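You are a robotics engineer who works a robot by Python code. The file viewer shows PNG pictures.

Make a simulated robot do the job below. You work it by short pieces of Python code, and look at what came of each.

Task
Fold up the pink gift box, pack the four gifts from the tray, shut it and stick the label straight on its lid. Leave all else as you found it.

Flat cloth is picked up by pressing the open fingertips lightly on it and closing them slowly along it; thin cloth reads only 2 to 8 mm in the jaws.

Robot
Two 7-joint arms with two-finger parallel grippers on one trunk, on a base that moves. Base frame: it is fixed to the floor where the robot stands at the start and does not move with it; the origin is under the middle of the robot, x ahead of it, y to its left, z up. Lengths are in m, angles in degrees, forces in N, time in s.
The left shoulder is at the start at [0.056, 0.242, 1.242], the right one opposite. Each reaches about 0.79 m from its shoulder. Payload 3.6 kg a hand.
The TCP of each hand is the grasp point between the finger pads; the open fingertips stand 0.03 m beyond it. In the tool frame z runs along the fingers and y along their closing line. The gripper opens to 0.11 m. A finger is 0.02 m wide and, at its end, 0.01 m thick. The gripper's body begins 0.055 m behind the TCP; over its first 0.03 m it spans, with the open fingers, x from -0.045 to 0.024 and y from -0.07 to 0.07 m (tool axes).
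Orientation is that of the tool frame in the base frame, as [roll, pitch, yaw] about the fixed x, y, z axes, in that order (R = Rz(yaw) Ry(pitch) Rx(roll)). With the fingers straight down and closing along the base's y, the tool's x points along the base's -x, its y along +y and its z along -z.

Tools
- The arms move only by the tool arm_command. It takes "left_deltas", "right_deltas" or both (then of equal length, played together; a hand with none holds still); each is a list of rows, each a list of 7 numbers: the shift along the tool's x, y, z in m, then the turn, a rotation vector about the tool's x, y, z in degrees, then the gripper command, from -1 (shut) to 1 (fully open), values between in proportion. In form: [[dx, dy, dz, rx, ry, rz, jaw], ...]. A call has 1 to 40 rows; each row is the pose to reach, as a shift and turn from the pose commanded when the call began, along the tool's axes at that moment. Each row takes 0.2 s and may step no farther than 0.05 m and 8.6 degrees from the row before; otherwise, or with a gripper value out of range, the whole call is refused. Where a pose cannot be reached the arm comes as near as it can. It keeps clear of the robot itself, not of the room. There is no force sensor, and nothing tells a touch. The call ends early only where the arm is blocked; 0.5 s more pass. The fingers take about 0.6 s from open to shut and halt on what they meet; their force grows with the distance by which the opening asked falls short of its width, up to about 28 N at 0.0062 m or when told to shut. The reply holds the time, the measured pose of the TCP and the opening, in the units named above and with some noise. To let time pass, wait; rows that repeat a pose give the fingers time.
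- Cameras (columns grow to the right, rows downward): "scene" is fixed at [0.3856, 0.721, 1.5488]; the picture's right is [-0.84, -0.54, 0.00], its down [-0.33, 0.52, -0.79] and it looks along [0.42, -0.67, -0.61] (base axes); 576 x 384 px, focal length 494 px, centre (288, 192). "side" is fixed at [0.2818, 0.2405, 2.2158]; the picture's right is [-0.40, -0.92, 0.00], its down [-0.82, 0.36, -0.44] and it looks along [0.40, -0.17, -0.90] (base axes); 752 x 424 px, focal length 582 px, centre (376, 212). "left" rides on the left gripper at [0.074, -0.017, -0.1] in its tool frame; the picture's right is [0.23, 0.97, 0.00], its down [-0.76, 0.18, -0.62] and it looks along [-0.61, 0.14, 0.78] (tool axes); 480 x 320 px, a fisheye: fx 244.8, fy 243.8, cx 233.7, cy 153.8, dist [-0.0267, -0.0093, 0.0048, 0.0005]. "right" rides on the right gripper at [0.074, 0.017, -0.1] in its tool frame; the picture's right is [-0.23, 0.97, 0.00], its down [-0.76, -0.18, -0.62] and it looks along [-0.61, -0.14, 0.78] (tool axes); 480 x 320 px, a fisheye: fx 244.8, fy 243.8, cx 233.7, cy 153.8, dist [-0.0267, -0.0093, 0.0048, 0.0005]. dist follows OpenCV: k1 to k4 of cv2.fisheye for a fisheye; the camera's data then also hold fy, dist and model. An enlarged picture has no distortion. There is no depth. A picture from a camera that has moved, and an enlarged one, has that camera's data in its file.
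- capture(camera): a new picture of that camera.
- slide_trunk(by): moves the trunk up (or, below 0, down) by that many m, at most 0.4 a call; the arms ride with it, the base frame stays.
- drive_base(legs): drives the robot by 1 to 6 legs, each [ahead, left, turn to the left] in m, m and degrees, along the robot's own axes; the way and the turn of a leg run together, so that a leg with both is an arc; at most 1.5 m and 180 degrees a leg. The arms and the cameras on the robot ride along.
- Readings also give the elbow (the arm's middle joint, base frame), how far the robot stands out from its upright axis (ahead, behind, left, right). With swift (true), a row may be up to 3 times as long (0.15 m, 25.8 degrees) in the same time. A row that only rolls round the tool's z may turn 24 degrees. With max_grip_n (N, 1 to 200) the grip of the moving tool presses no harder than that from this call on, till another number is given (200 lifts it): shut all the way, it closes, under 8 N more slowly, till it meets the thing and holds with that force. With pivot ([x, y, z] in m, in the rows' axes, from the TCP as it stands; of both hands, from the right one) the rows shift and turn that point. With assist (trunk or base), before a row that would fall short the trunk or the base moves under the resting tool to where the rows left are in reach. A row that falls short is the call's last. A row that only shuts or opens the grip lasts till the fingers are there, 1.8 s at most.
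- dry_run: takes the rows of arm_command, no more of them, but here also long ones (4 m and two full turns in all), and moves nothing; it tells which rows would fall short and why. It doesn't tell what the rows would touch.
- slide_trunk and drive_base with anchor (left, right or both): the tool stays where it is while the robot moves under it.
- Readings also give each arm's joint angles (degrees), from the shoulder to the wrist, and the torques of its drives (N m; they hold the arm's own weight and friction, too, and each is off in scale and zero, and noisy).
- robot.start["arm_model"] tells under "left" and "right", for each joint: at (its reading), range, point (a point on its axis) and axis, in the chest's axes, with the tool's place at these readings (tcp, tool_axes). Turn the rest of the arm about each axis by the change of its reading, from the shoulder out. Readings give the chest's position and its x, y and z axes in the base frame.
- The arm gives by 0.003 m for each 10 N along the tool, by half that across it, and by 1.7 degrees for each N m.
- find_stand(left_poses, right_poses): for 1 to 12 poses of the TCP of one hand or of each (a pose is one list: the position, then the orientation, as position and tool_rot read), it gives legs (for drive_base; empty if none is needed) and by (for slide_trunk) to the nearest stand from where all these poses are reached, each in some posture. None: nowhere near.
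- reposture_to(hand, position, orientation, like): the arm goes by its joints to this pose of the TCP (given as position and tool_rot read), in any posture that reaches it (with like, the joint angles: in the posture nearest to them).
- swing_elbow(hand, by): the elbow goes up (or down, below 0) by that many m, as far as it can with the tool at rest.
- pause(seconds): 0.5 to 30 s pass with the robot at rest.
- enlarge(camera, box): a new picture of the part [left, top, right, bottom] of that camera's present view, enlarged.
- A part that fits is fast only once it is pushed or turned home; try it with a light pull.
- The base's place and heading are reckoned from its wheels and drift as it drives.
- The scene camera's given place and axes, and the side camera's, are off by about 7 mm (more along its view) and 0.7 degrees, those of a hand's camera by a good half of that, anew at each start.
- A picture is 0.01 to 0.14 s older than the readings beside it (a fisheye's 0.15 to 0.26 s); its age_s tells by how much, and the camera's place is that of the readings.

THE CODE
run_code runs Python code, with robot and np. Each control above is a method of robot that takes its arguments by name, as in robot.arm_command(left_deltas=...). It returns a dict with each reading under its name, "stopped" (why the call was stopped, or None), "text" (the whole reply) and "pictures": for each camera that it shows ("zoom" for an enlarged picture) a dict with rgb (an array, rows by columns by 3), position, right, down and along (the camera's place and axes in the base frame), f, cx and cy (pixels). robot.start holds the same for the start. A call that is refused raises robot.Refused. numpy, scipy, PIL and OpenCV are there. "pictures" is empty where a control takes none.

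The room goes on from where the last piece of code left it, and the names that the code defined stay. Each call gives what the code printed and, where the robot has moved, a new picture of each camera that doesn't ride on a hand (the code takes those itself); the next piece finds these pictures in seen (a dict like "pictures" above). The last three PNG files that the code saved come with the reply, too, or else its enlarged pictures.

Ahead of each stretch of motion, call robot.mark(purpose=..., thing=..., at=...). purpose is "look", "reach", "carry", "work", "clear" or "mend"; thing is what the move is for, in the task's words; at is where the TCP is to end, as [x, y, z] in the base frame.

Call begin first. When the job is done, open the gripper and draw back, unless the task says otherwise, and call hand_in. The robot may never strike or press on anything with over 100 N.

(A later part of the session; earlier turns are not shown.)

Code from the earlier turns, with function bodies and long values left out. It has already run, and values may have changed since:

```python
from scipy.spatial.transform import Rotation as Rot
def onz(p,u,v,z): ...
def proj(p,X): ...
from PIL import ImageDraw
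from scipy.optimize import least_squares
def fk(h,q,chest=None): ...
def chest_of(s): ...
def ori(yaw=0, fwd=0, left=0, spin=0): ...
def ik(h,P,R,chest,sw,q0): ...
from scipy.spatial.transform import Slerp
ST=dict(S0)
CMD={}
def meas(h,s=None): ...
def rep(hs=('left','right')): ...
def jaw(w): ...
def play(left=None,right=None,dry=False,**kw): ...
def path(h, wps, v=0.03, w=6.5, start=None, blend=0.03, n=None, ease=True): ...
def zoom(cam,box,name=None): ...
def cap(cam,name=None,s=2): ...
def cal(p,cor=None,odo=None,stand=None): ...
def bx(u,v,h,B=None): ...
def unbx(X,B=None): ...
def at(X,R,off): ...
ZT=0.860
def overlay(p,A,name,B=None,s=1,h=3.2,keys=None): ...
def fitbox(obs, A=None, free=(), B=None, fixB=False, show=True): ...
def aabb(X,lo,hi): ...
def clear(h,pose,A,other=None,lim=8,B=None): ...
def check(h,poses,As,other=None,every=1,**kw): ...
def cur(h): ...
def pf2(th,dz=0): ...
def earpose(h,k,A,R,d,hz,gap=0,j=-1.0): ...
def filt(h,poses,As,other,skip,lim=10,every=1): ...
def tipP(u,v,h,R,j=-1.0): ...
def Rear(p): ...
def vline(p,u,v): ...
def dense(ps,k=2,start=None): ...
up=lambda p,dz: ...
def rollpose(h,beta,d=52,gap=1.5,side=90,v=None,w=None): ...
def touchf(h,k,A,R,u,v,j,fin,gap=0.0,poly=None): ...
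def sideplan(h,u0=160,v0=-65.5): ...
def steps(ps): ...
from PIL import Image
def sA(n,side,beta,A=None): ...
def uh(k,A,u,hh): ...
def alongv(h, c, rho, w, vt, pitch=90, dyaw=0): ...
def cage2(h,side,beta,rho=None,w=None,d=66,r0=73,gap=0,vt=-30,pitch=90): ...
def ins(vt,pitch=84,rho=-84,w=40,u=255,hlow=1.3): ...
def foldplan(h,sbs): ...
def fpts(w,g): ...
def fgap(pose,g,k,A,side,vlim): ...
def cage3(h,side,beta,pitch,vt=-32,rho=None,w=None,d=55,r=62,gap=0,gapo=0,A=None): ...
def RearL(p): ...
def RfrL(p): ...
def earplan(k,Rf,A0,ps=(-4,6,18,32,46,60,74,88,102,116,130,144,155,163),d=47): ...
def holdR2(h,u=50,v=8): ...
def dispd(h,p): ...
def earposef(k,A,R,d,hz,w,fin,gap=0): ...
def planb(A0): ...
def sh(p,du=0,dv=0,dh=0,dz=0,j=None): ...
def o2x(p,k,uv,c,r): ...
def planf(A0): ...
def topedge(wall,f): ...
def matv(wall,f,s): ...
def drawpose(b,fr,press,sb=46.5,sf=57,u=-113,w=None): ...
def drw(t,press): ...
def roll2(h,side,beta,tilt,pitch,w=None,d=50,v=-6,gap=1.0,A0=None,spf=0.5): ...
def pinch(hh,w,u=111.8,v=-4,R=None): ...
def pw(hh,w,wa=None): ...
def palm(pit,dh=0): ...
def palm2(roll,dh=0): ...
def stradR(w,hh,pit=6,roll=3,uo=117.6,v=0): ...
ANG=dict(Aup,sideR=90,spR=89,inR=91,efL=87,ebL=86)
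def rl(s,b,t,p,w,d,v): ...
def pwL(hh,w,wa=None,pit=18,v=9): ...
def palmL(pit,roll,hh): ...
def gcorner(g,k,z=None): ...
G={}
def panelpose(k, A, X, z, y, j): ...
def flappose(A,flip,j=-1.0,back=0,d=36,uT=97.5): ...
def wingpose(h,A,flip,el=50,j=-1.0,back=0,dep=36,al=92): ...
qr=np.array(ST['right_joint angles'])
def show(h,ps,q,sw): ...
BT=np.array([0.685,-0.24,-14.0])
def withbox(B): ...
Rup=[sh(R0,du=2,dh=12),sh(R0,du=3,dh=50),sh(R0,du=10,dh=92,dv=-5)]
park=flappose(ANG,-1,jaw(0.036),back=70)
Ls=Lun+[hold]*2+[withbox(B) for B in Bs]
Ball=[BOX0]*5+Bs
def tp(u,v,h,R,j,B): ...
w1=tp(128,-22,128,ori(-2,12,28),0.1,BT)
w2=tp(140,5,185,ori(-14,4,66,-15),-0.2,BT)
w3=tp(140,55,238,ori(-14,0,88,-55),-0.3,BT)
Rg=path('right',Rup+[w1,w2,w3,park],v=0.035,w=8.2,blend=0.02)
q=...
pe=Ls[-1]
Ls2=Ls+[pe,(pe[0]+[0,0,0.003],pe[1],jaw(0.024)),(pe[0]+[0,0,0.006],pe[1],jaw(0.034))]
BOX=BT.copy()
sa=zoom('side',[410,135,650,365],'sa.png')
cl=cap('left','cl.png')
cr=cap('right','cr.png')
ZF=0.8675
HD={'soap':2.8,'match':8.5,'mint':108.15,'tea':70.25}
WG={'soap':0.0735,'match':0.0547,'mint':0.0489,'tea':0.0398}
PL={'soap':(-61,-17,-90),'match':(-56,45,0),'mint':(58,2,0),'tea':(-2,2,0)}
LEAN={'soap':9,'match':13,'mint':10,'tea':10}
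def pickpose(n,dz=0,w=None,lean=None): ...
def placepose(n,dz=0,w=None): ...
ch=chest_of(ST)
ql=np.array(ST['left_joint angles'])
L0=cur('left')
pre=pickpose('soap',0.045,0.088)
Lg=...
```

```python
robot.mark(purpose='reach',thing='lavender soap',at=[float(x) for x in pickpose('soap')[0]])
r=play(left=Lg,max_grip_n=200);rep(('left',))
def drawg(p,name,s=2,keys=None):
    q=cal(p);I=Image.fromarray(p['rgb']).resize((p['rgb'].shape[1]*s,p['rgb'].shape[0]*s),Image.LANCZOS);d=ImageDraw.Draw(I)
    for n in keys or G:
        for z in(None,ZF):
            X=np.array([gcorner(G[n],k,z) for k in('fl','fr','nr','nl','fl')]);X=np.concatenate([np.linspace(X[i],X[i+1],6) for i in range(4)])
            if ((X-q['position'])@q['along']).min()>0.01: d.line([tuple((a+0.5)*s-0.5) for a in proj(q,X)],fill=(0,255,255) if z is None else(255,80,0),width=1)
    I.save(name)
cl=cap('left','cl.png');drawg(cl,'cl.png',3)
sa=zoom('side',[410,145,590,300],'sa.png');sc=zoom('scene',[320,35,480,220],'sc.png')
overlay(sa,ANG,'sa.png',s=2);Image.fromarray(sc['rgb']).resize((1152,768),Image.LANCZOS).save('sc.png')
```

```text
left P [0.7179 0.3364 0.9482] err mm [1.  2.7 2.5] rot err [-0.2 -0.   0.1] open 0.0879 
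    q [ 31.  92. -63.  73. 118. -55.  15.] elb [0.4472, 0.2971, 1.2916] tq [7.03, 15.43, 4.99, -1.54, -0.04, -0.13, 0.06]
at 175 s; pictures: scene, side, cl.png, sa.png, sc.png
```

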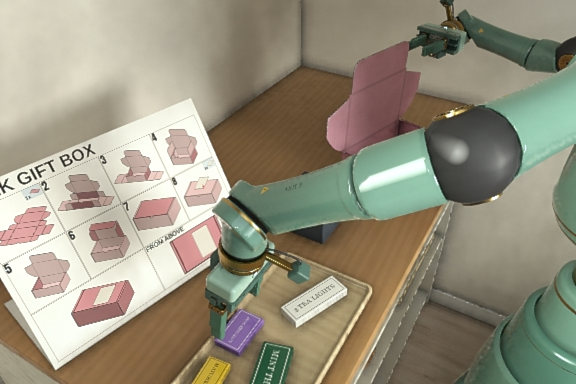

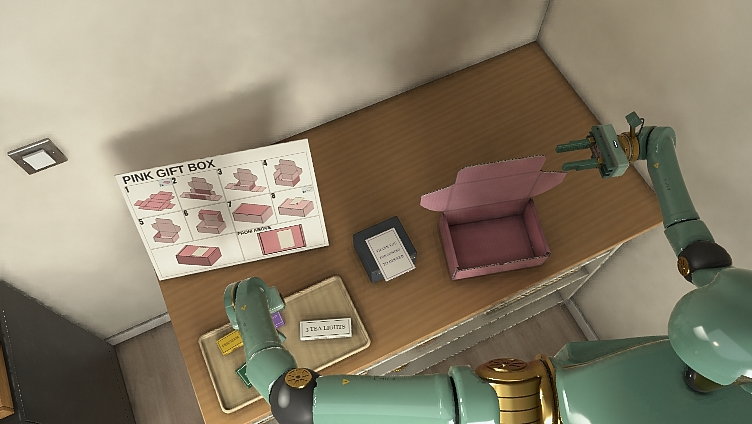

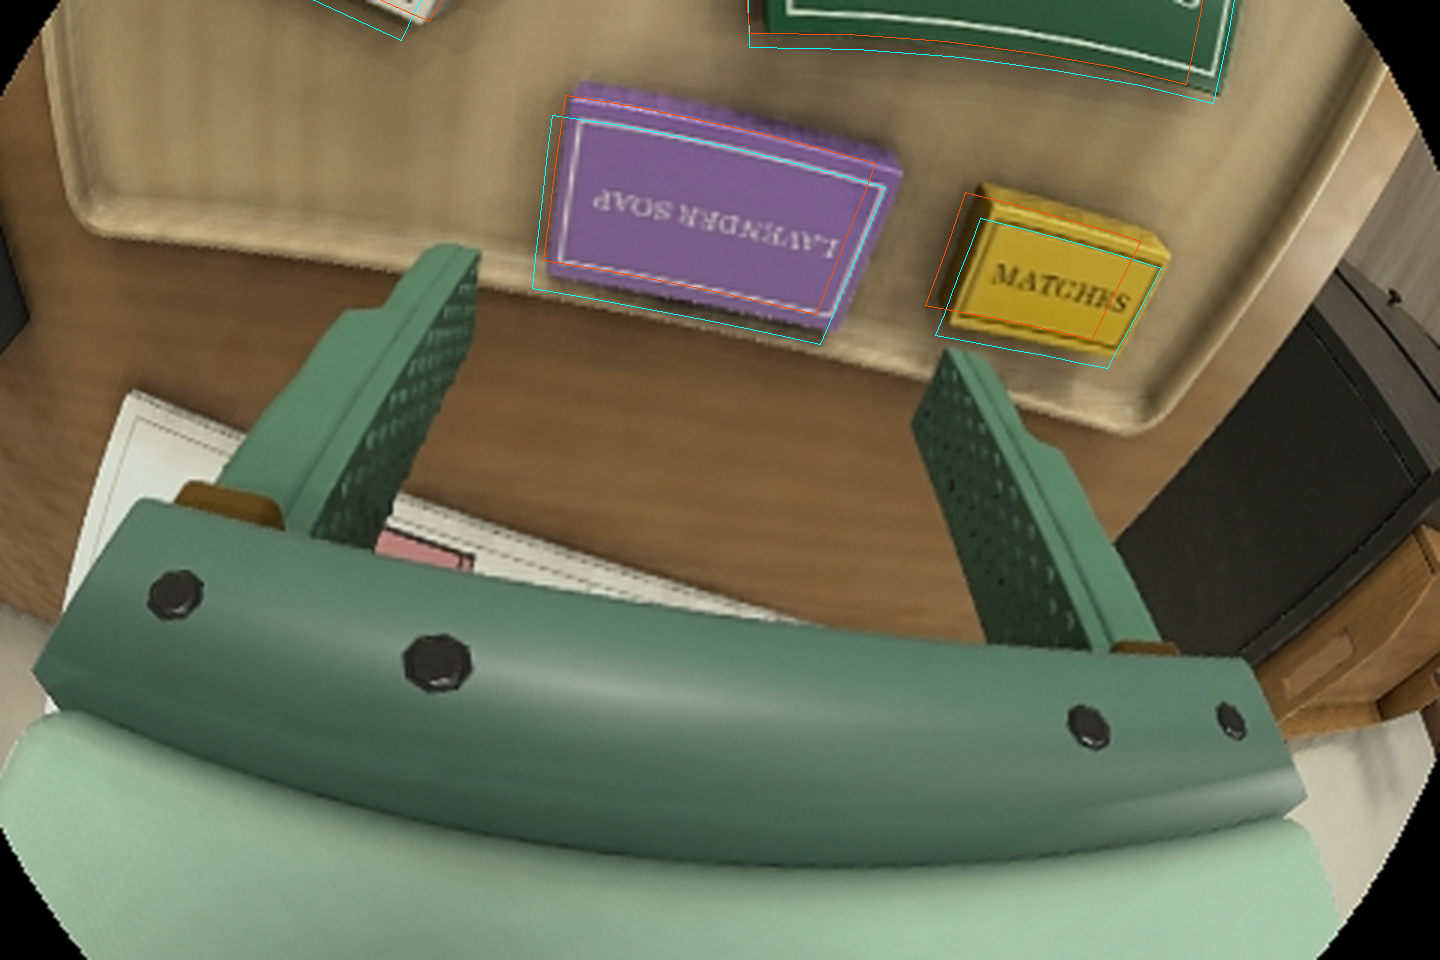

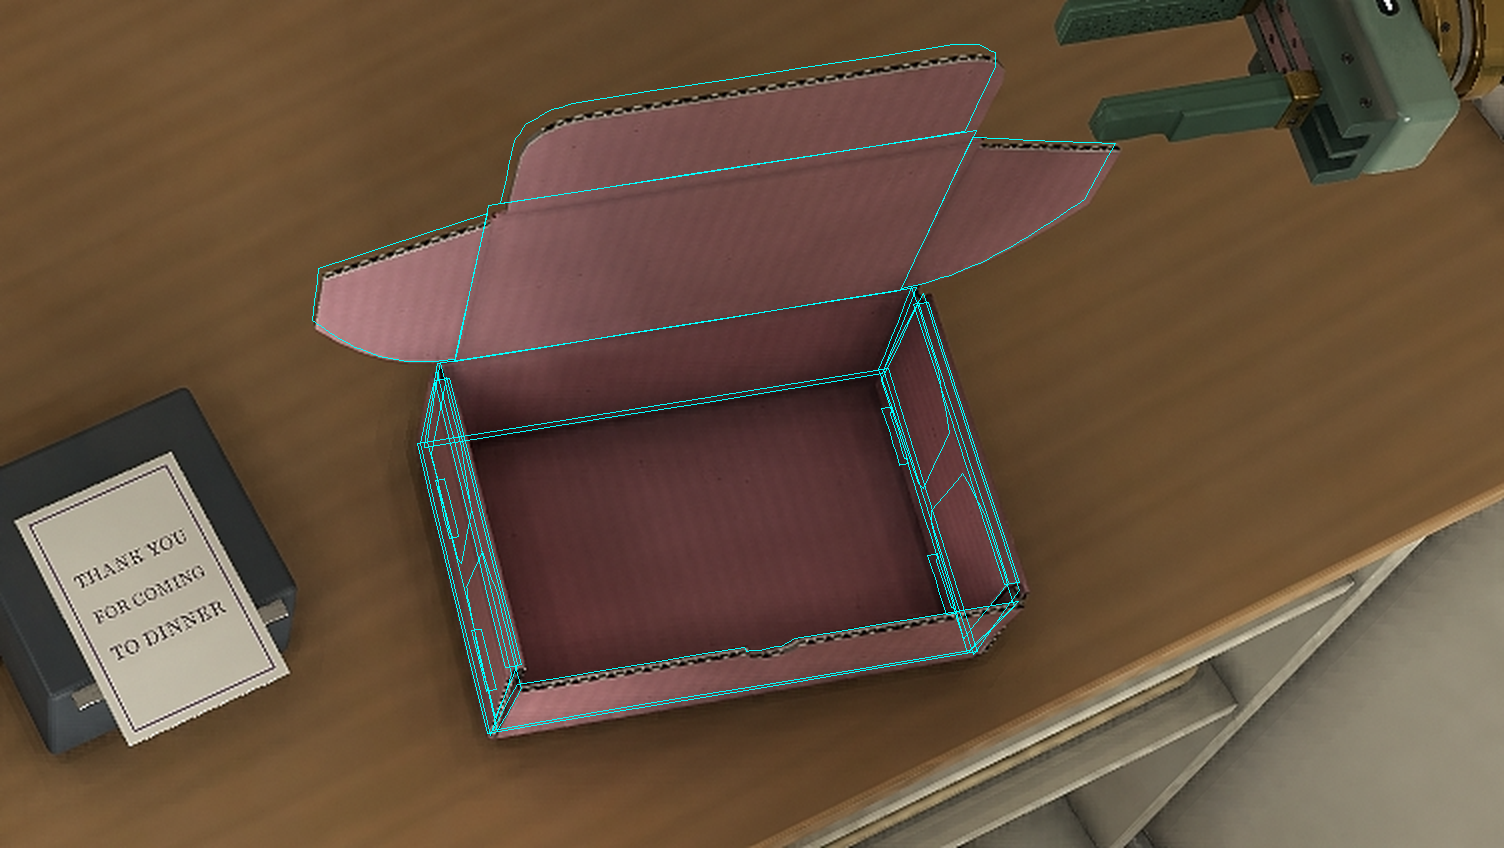

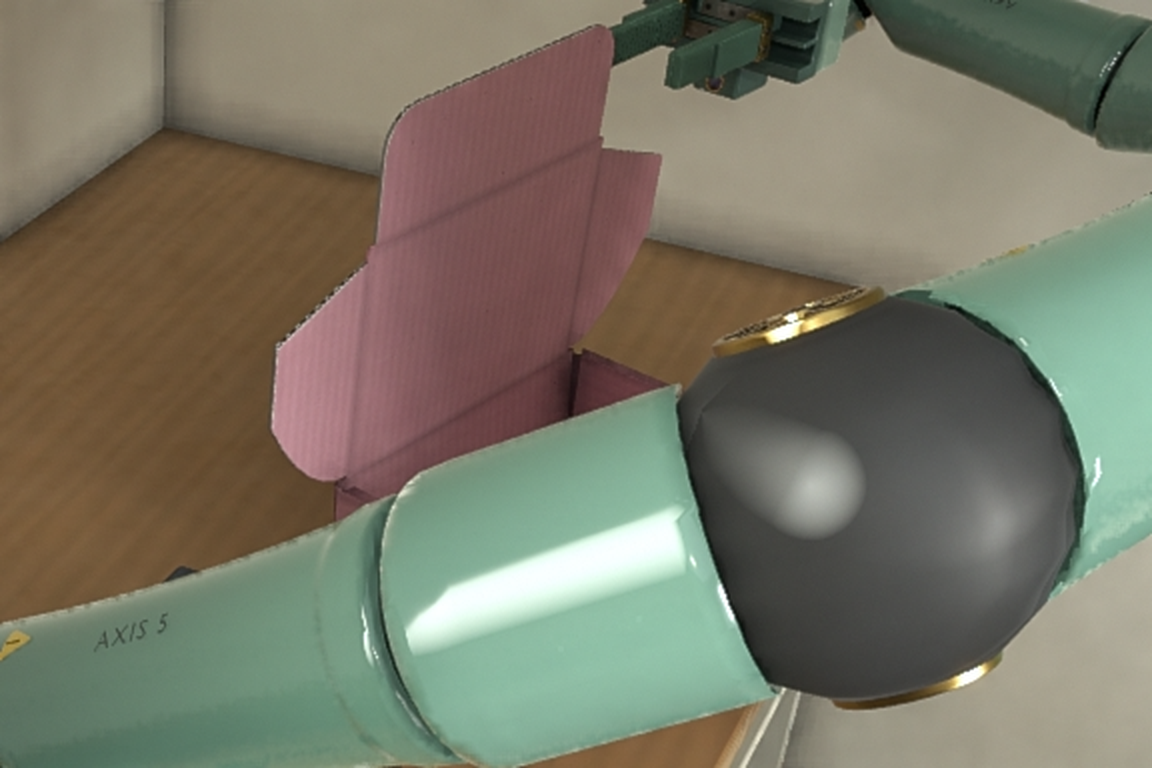

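```python
def refit(n,p,px,s=3,zfree=False):
    q=cal(p);g0=G[n].copy()
    def f(x):
        g=g0.copy();g[[0,1,2,5]]=x
        return np.r_[np.concatenate([proj(q,gcorner(g,k))-((np.array(v)+.5)/s-.5) for k,v in px.items()]),(x[3]-g0[5])*(10 if zfree else 1e4)]
    r=least_squares(f,g0[[0,1,2,5]],x_scale=[.01,.01,5,.01]);print(n,r.x.round(4),'shift',((r.x-g0[[0,1,2,5]])*[1000,1000,1,1000]).round(1),r.fun.round(1));g0[[0,1,2,5]]=r.x;return g0
ps={'nr':(572,103),'nl':(901,173),'fl':(838,332),'fr':(548,276)};pm={'nr':(994,203),'nl':(1171,257),'fl':(1119,356),'fr':(950,324)}
for zf in(True,False):
    a=refit('soap',cl,ps,zfree=zf);b=refit('match',cl,pm,zfree=zf)
obs=[o2x(sa,'wL',(-170.7,257,1.6),322,277),o2x(sa,'wR',(170.7,257,1.6),1119,149),o2x(sa,'front',(-110.1,-149,1.6),518,690),o2x(sa,'front',(110.1,-149,1.6),1022,603),o2x(sa,'base',(-114,-73,0),491,739),o2x(sa,'base',(114,-73,0),981,656),o2x(sa,'back',(-110.1,149,1.6),439,362),o2x(sa,'back',(110.1,149,1.6),916,288),o2x(sa,'flap',(-75,360,1.6),575,122),o2x(sa,'flap',(75,360,1.6),955,59),o2x(sa,'lid',(-102.4,288,1.6),495,214)]
B,A=fitbox(obs,ANG,free=('back','front','lid','flap'))
```

```text
soap [ 0.7183  0.3371 93.4323  0.8784] shift [-3.3  3.2  0.6 -2.4] [-0.4 -0.3  0.1  0.3 -0.2 -0.1  0.5  0.1 -0. ]
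match [ 0.7048  0.4258 98.6858  0.8791] shift [-4.   2.5  0.1 -1.9] [ 0.1  0.6  0.3 -0.3 -0.1  0.2 -0.2 -0.5 -0. ]
soap [ 0.7172  0.3369 93.4066  0.8809] shift [-4.4  2.9  0.6 -0. ] [-1.2 -0.8  1.2  0.3  0.3  0.6 -0.3  0.6 -0.1]
match [ 0.704   0.4246 98.6355  0.881 ] shift [-4.9  1.2  0.1 -0. ] [-0.1  0.3  0.9 -0.3  0.1  0.5 -0.6 -0.3 -0. ]
box [  0.6844  -0.2405 -13.7503] {'back': 86.0, 'front': 85.3, 'lid': 4.7, 'flap': 0.4} res [-0.1 -0.2 -0.6 -0.1  1.1 -0.4 -0.3  0.3 -1.5  0.6 -0.3 -0.2 -0.2  0.9  0.5 -0.9  3.5 -1.3  1.9  0.2 -1.2  0.7]
at 175 s; pictures: none, as the robot has not moved
```

```python
BOX=np.array([0.6845,-0.2404,-13.8]);ANG.update(back=86,front=85.3,lid=4.5,flap=0.5)
G['soap'][[0,1,2,5]]=[0.7183,0.3371,93.4,0.8787];G['match'][[0,1,2,5]]=[0.7048,0.4258,98.7,0.879]
for n in('mint','tea'): G[n][[0,1,5]]+=[-0.0033,0.003,-0.002]
ZF=0.8657;HD.update(soap=3.4,match=8.7);PL.update(soap=(-61,-15.5,-90),match=(-55,44.5,0))
LB=np.array([0.0008,0.0022,0.0015])
def lb(p): return p[0]-LB,p[1],p[2]
def grab(n,wopen):
    p=lb(pickpose(n,0,wopen));rows=path('left',[p],v=0.02);rows+=[(p[0],p[1],-1.0)]
    robot.mark(purpose='reach',thing=NM[n],at=[float(x) for x in p[0]])
    play(left=rows,max_grip_n=14);w=ST['left_opening'];P,R=meas('left');print('grip',w,'tip',(P+R@[0,0,0.03]).round(4),'want',(pickpose(n)[0]+pickpose(n)[1]@[0,0,0.03]).round(4))
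    return abs(w-WG[n])<0.006
def carryrows(n):
    p=cur('left');q=lb(placepose(n));top=lb(placepose(n,0.098));sl=Slerp([0,1],Rot.from_matrix([p[1],q[1]]))
    a=(p[0]+[0,0,0.035],p[1],-1.0);b=(np.array([p[0][0]-0.015,p[0][1]-0.09,1.0]),sl(0.2).as_matrix(),-1.0);c=(np.array([0.665,-0.03,1.022]),sl(0.72).as_matrix(),-1.0)
    rows=path('left',[a,b,c,up(top,8),lb(placepose(n,0.07))],v=0.04,w=8,blend=0.015,ease=False)
    return rows+path('left',[q],start=rows[-1],v=0.022)
NM={'soap':'lavender soap','match':'matches','mint':'mint thins','tea':'tea lights'}
if grab('soap',0.086):
    rows=carryrows('soap');print(len(rows));check('left',rows,ANG,cur('right'),lim=4)
    r=play(left=rows,dry=True)
    if 'every row' in r['text']:
        robot.mark(purpose='carry',thing='lavender soap',at=[float(x) for x in rows[-1][0]])
        play(left=rows);rep(('left',));P,R=meas('left');print(unbx(P+R@[0,0,0.03]).round(1))
        cl=cap('left','cl.png');sa=zoom('side',[410,145,590,300],'sa.png')
```

```text
grip 0.0742 tip [0.7171 0.3412 0.8686] want [0.7183 0.3371 0.8693]
21
l 20 {'f+/base': 0.5, 'f+/table': 3.7, 'f-/base': 0.5, 'f-/table': 3.7}
every row is in reach
left P [ 0.6853 -0.1724  0.8949] err mm [1.  2.7 0. ] rot err [-0.  -0.2 -0.1] open 0.0742 
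    q [ 45.  38. -61.  93.  88. -95. -10.] elb [0.5521, 0.1143, 1.117] tq [14.48, 3.61, 5.0, 4.37, -0.03, -0.05, 0.11]
[-61.5 -15.3   5.3]
at 181 s; pictures: scene, side, cl.png, sa.png
```

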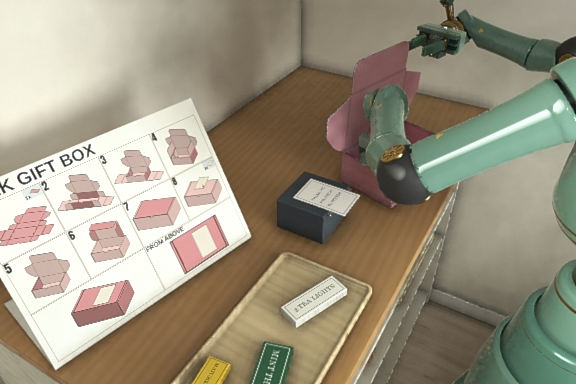

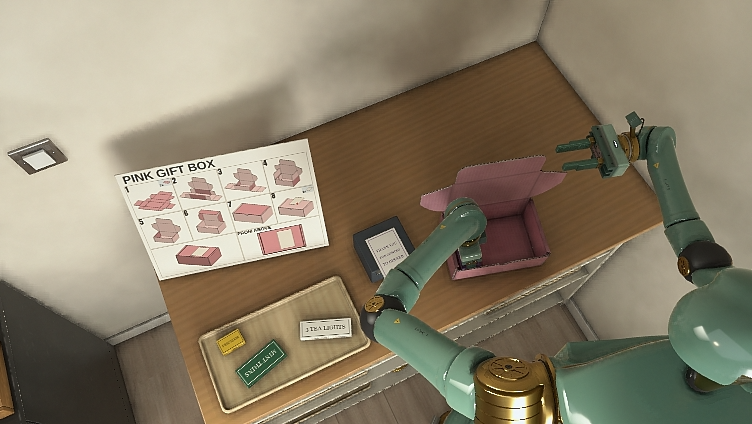

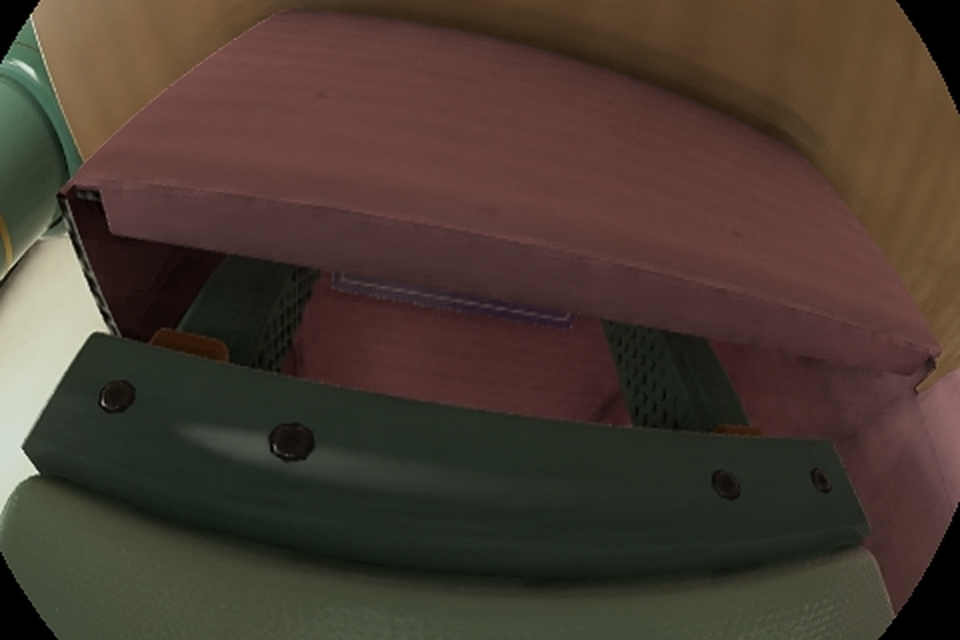

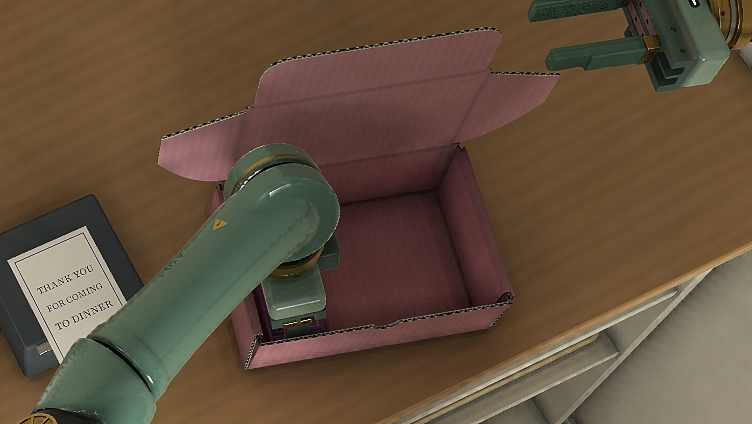

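```python
def release(n,nxt,wopen):
    p=cur('left');j=jaw(ST['left_opening']+0.005);pre=lb(pickpose(nxt,0.04,wopen));sl=Slerp([0,1],Rot.from_matrix([p[1],pre[1]]))
    rows=[(p[0],p[1],j)]
    rows+=path('left',[(p[0]+[0,0,0.098],p[1],j),(np.array([0.66,-0.04,1.02]),sl(0.28).as_matrix(),(j+pre[2])/2),(pre[0]+[-0.01,-0.06,0.04],sl(0.88).as_matrix(),pre[2]),pre],start=rows[0],v=0.044,w=8,blend=0.015)
    return rows
rows=release('soap','match',0.072);print(len(rows));check('left',rows,ANG,cur('right'),lim=2.5)
r=play(left=rows+[lb(pickpose('match'))],dry=True)
if 'every row' in r['text']:
    robot.mark(purpose='reach',thing='matches',at=[float(x) for x in pickpose('match')[0]])
    play(left=rows);rep(('left',))
    cl=cap('left','cl.png');drawg(cl,'cl.png',3,['match','mint']);sa=zoom('side',[410,145,590,300],'sa.png');overlay(sa,ANG,'sa.png',s=2,keys=['base','front','back','spL','spR'])
```

```text
20
l 0 {'f+/base': 0.5, 'f-/base': 0.5}
every row is in reach
left P [0.6977 0.425  0.9411] err mm [0.4 2.4 3.4] rot err [-0.2 -0.  -0. ] open 0.0732 
    q [ 32.  91. -74.  56. 139. -49.  -7.] elb [0.4439, 0.2945, 1.2825] tq [4.88, 17.59, 2.44, -2.29, -0.05, -0.02, -0.02]
at 186 s; pictures: scene, side, cl.png, sa.png
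```

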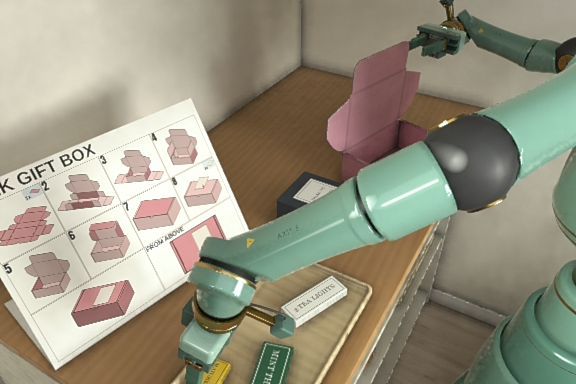

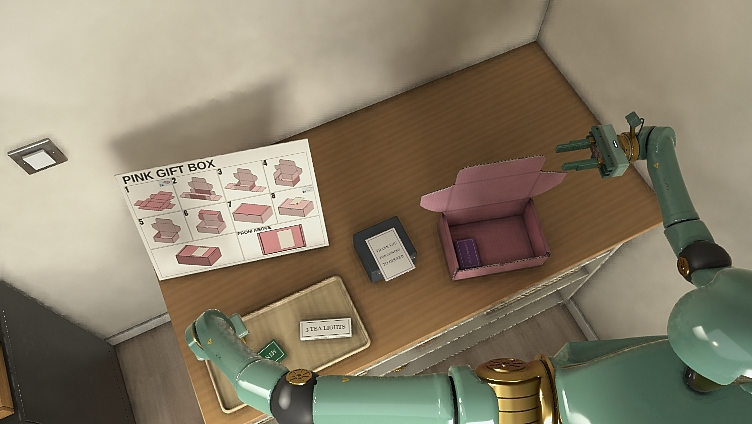

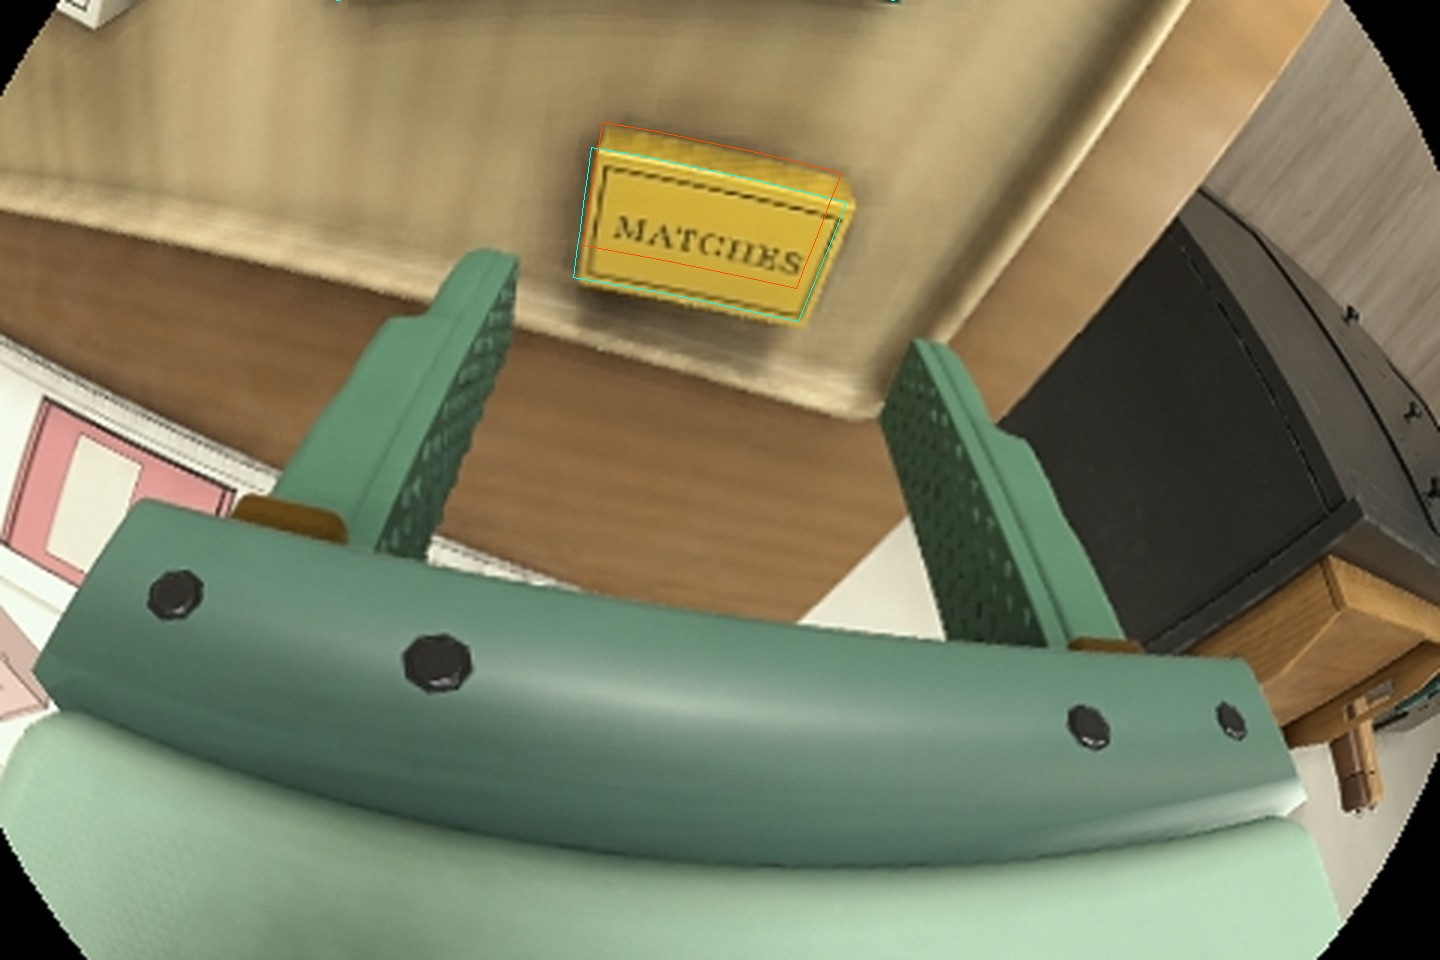

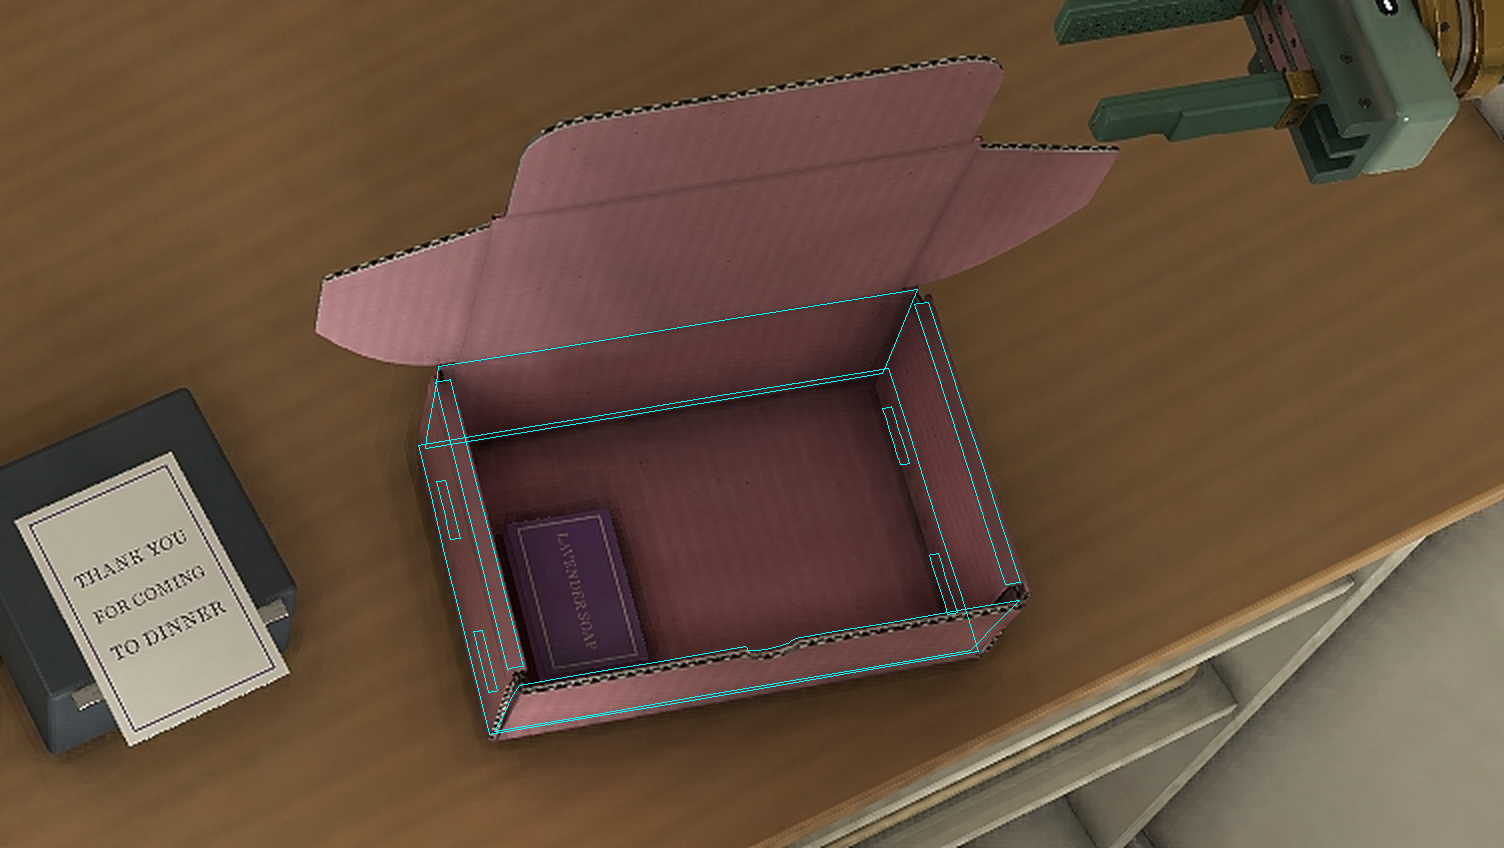

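```python
LB=np.array([0.0006,0.0026,0.0005])
def pack(n,nxt,wopen,wnext):
    if not grab(n,wopen): print('no grip');return False
    rows=carryrows(n);check('left',rows,ANG,cur('right'),lim=1.5)
    r=play(left=rows,dry=True)
    if 'every row' not in r['text']: return False
    robot.mark(purpose='carry',thing=NM[n],at=[float(x) for x in rows[-1][0]])
    r=play(left=rows);P,R=meas('left');print('placed',unbx(P+R@[0,0,0.03]).round(1),ST['left_opening'],np.round((P-CMD['left'][0])*1000,1),r.get('stopped'))
    if r.get('stopped') or abs(ST['left_opening']-WG[n])>0.006 or unbx(P+R@[0,0,0.03])[2]>12: return False
    if nxt is None: return True
    rows=release(n,nxt,wnext);check('left',rows,ANG,cur('right'),lim=1.5)
    r=play(left=rows+[lb(pickpose(nxt))],dry=True)
    if 'every row' not in r['text']: return False
    robot.mark(purpose='reach',thing=NM[nxt],at=[float(x) for x in pickpose(nxt)[0]])
    play(left=rows);rep(('left',));return True
ok=pack('match','mint',0.07,0.066)
cl=cap('left','cl.png');drawg(cl,'cl.png',3,['tea','mint']);sa=zoom('side',[410,145,590,300],'sa.png');overlay(sa,ANG,'sa.png',s=2,keys=['base','front','back','spL','spR'])
```

```text
grip 0.0551 tip [0.7054 0.4251 0.8721] want [0.7048 0.4258 0.8699]
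every row is in reach
placed [-54.9  44.2   8.3] 0.0551 [0.1 2.6 1.3] None
every row is in reach
left P [0.6355 0.3749 0.9404] err mm [2.9 4.  1.9] rot err [-0.1  0.1 -0. ] open 0.0656 
    q [ 23.  98. -67.  80. 113. -58. 128.] elb [0.432, 0.2998, 1.3197] tq [4.77, 17.3, 3.73, -1.47, -0.14, -0.26, 0.12]
at 199 s; pictures: scene, side, cl.png, sa.png
```

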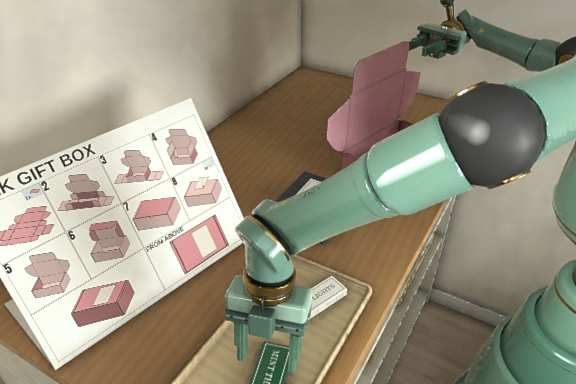

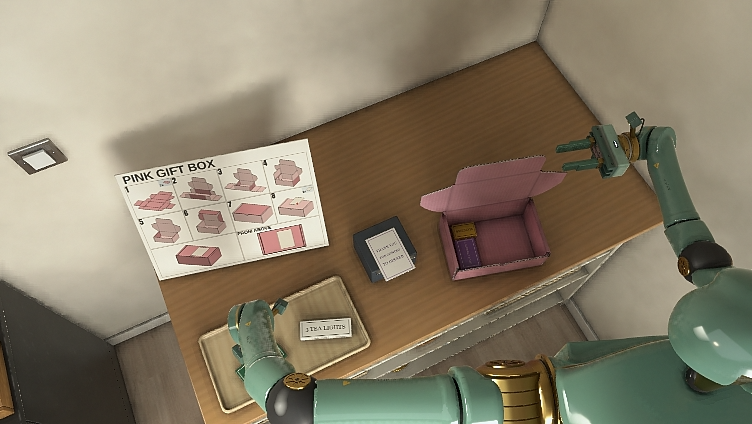

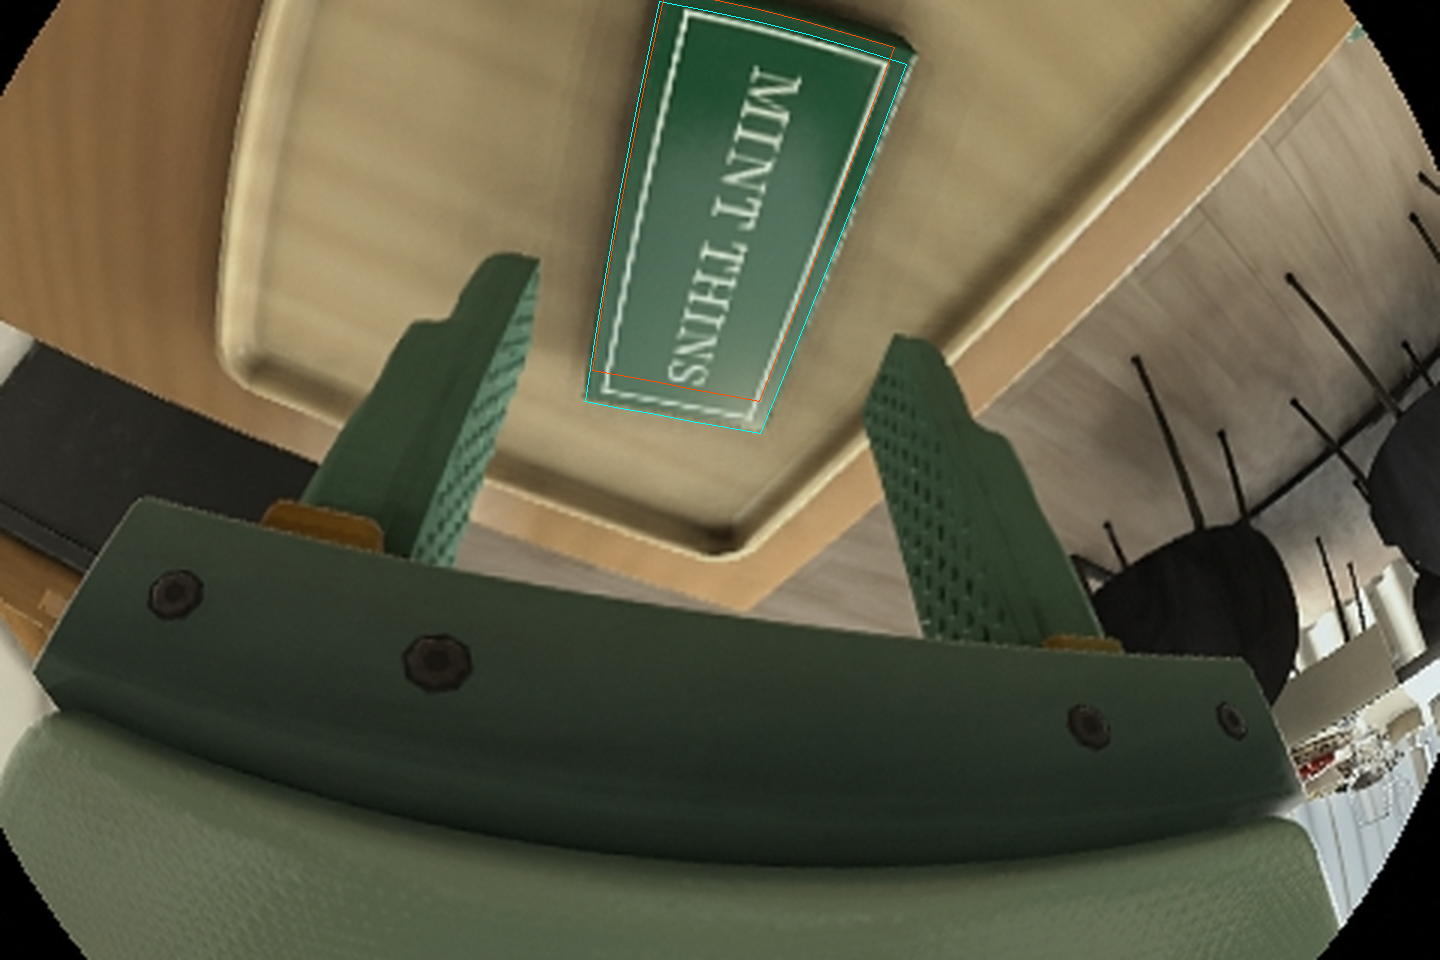

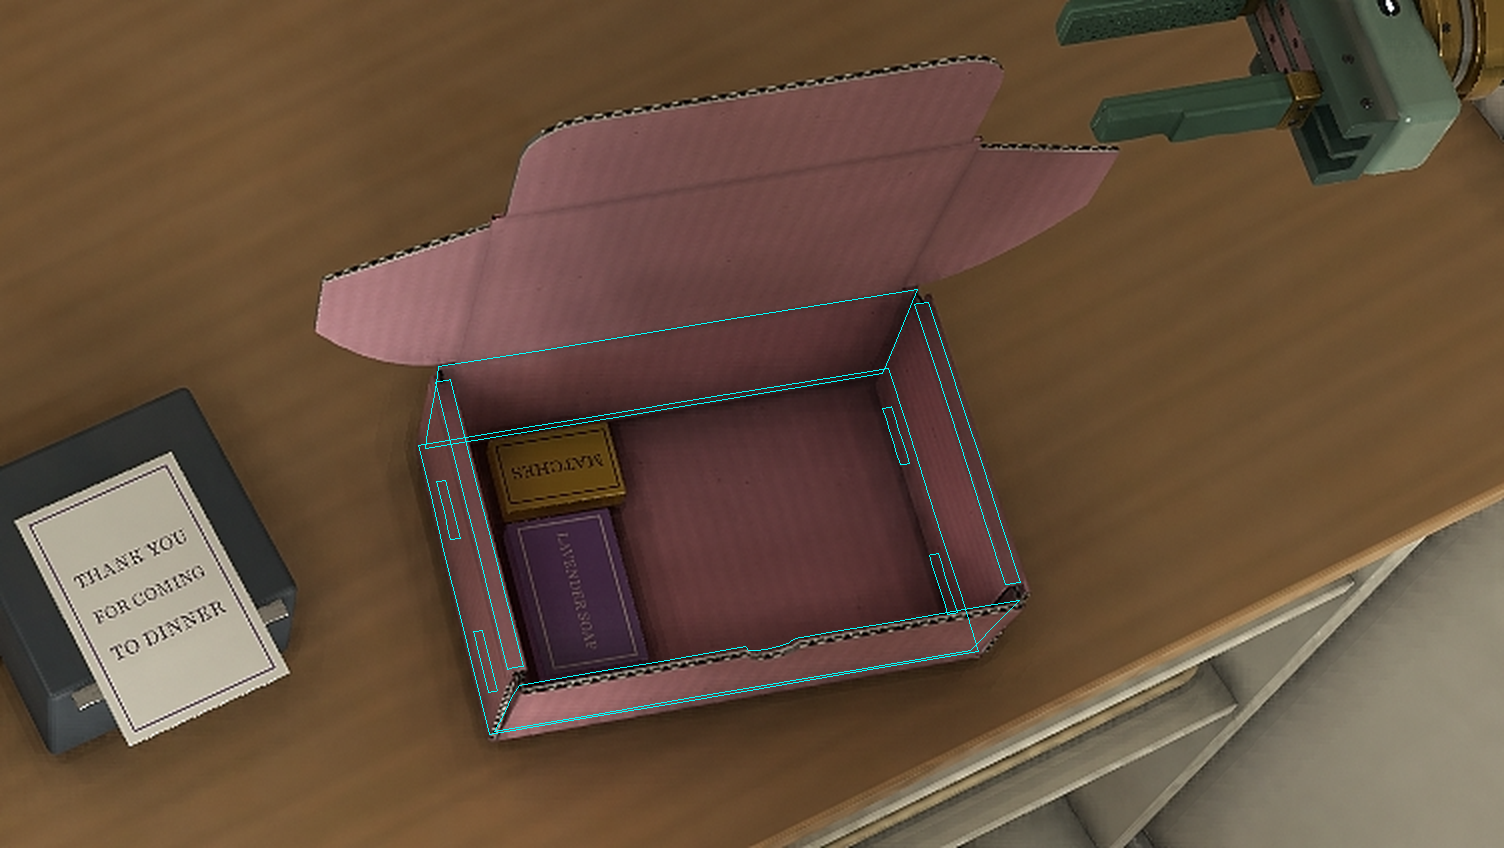

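```python
G['mint'][[0,1]]+=[-0.001,-0.001];PL.update(mint=(58,4,0),tea=(-2,4,0));LB=np.array([0.001,0.003,0.001])
ok=pack('mint','tea',0.064,0.057)
cl=cap('left','cl.png');drawg(cl,'cl.png',3,['tea']);sa=zoom('side',[410,145,590,300],'sa.png');overlay(sa,ANG,'sa.png',s=2,keys=['base','front','back','spL','spR'])
```

```text
grip 0.0497 tip [0.6297 0.3787 0.8704] want [0.6306 0.3774 0.8694]
l 24 {'f+/base': 1.0, 'f-/base': 1.0}
every row is in reach
placed [56.5  3.   8.9] 0.0494 [0.3 4.6 2.9] None
l 0 {'f+/base': 1.0, 'f-/base': 1.0, 'f-/inR': 0.6}
every row is in reach
left P [0.6415 0.2107 0.939 ] err mm [-1.   2.6  1. ] rot err [-0.1 -0.2  0.2] open 0.0565 
    q [ 15.  96. -52. 110.  86. -63. 134.] elb [0.4409, 0.2955, 1.3142] tq [6.91, 14.23, 4.55, 0.84, -0.23, -0.37, 0.09]
at 211 s; pictures: scene, side, cl.png, sa.png
```

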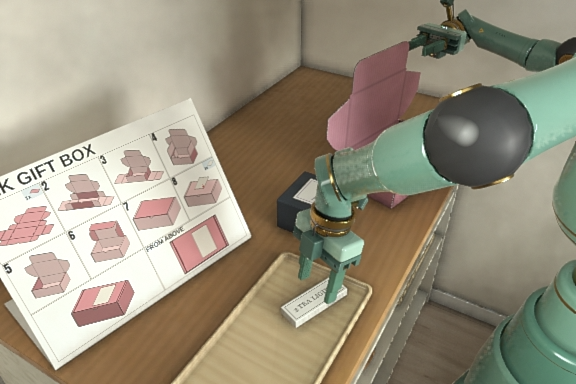

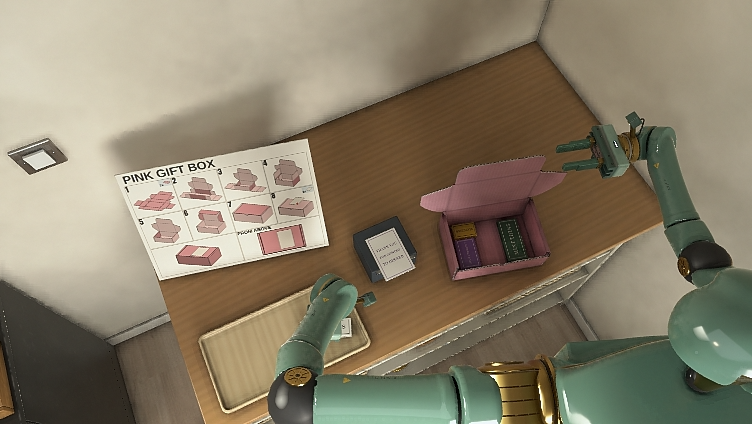

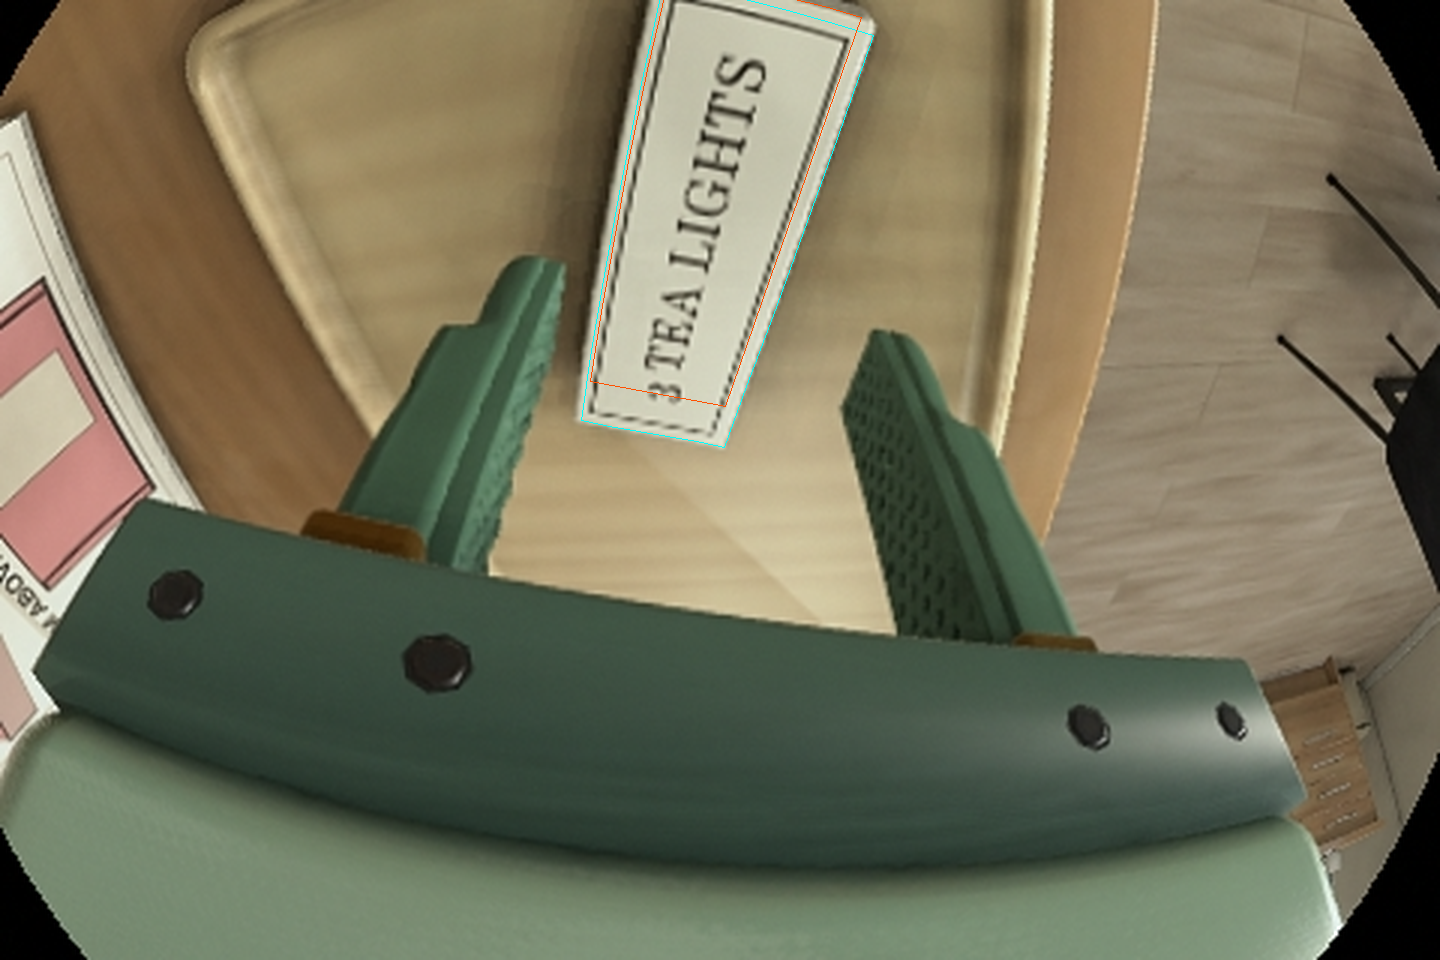

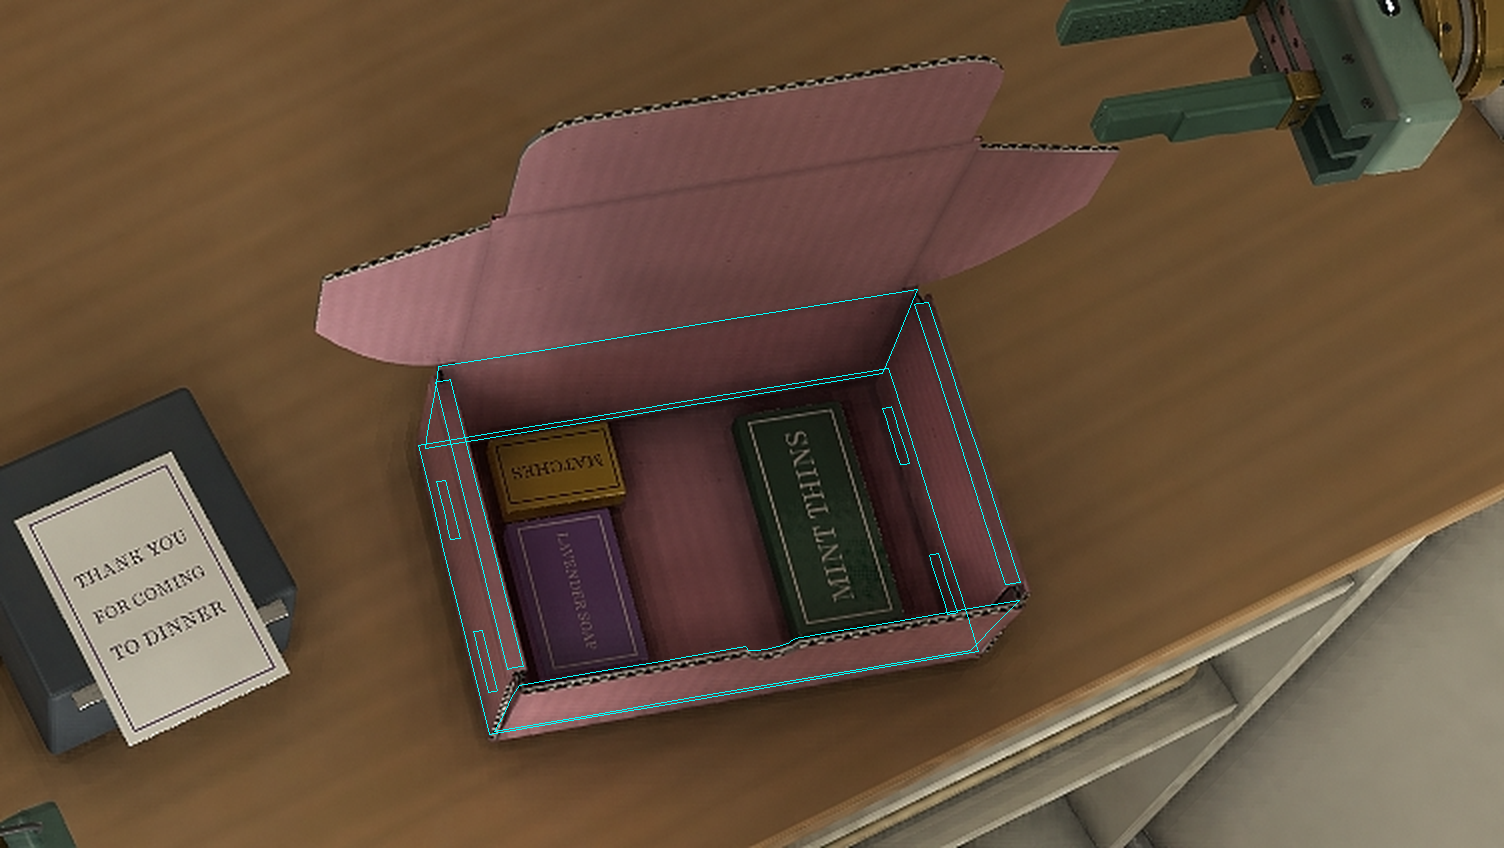

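```python
q=cal(sa)
for nm,c,r_,hh in(('soap fr',609,509,16),('soap r',647,655,16),('match fr',609,421,17),('match nr',626,494,17),('mint fl',738,416,16),('mint l',794,634,16),('mint fr',843,400,16),('soap fl',508,521,16)):
    print(nm,unbx(onz(q,c/2-.25,r_/2-.25,ZT+hh/1000)).round(1))
z=zoom('side',[505,205,560,265],'z.png');z['rgb']=np.clip(z['rgb']*1.7,0,255).astype(np.uint8)
Image.fromarray(z['rgb']).resize((1504,848),Image.LANCZOS).save('z0.png');overlay(z,ANG,'z.png',s=2,h=0,keys=['inR','sideR'])
```

```text
soap fr [-37.  20.  16.]
soap r [-37.6 -51.7  16. ]
match fr [-26.4  62.5  17. ]
match nr [-27.7  25.5  17. ]
mint fl [33.2 55.  16. ]
mint l [ 29.6 -53.5  16. ]
mint fr [83.2 54.4 16. ]
soap fl [-83.6  22.3  16. ]
at 211 s; pictures: z0.png, z.png
```

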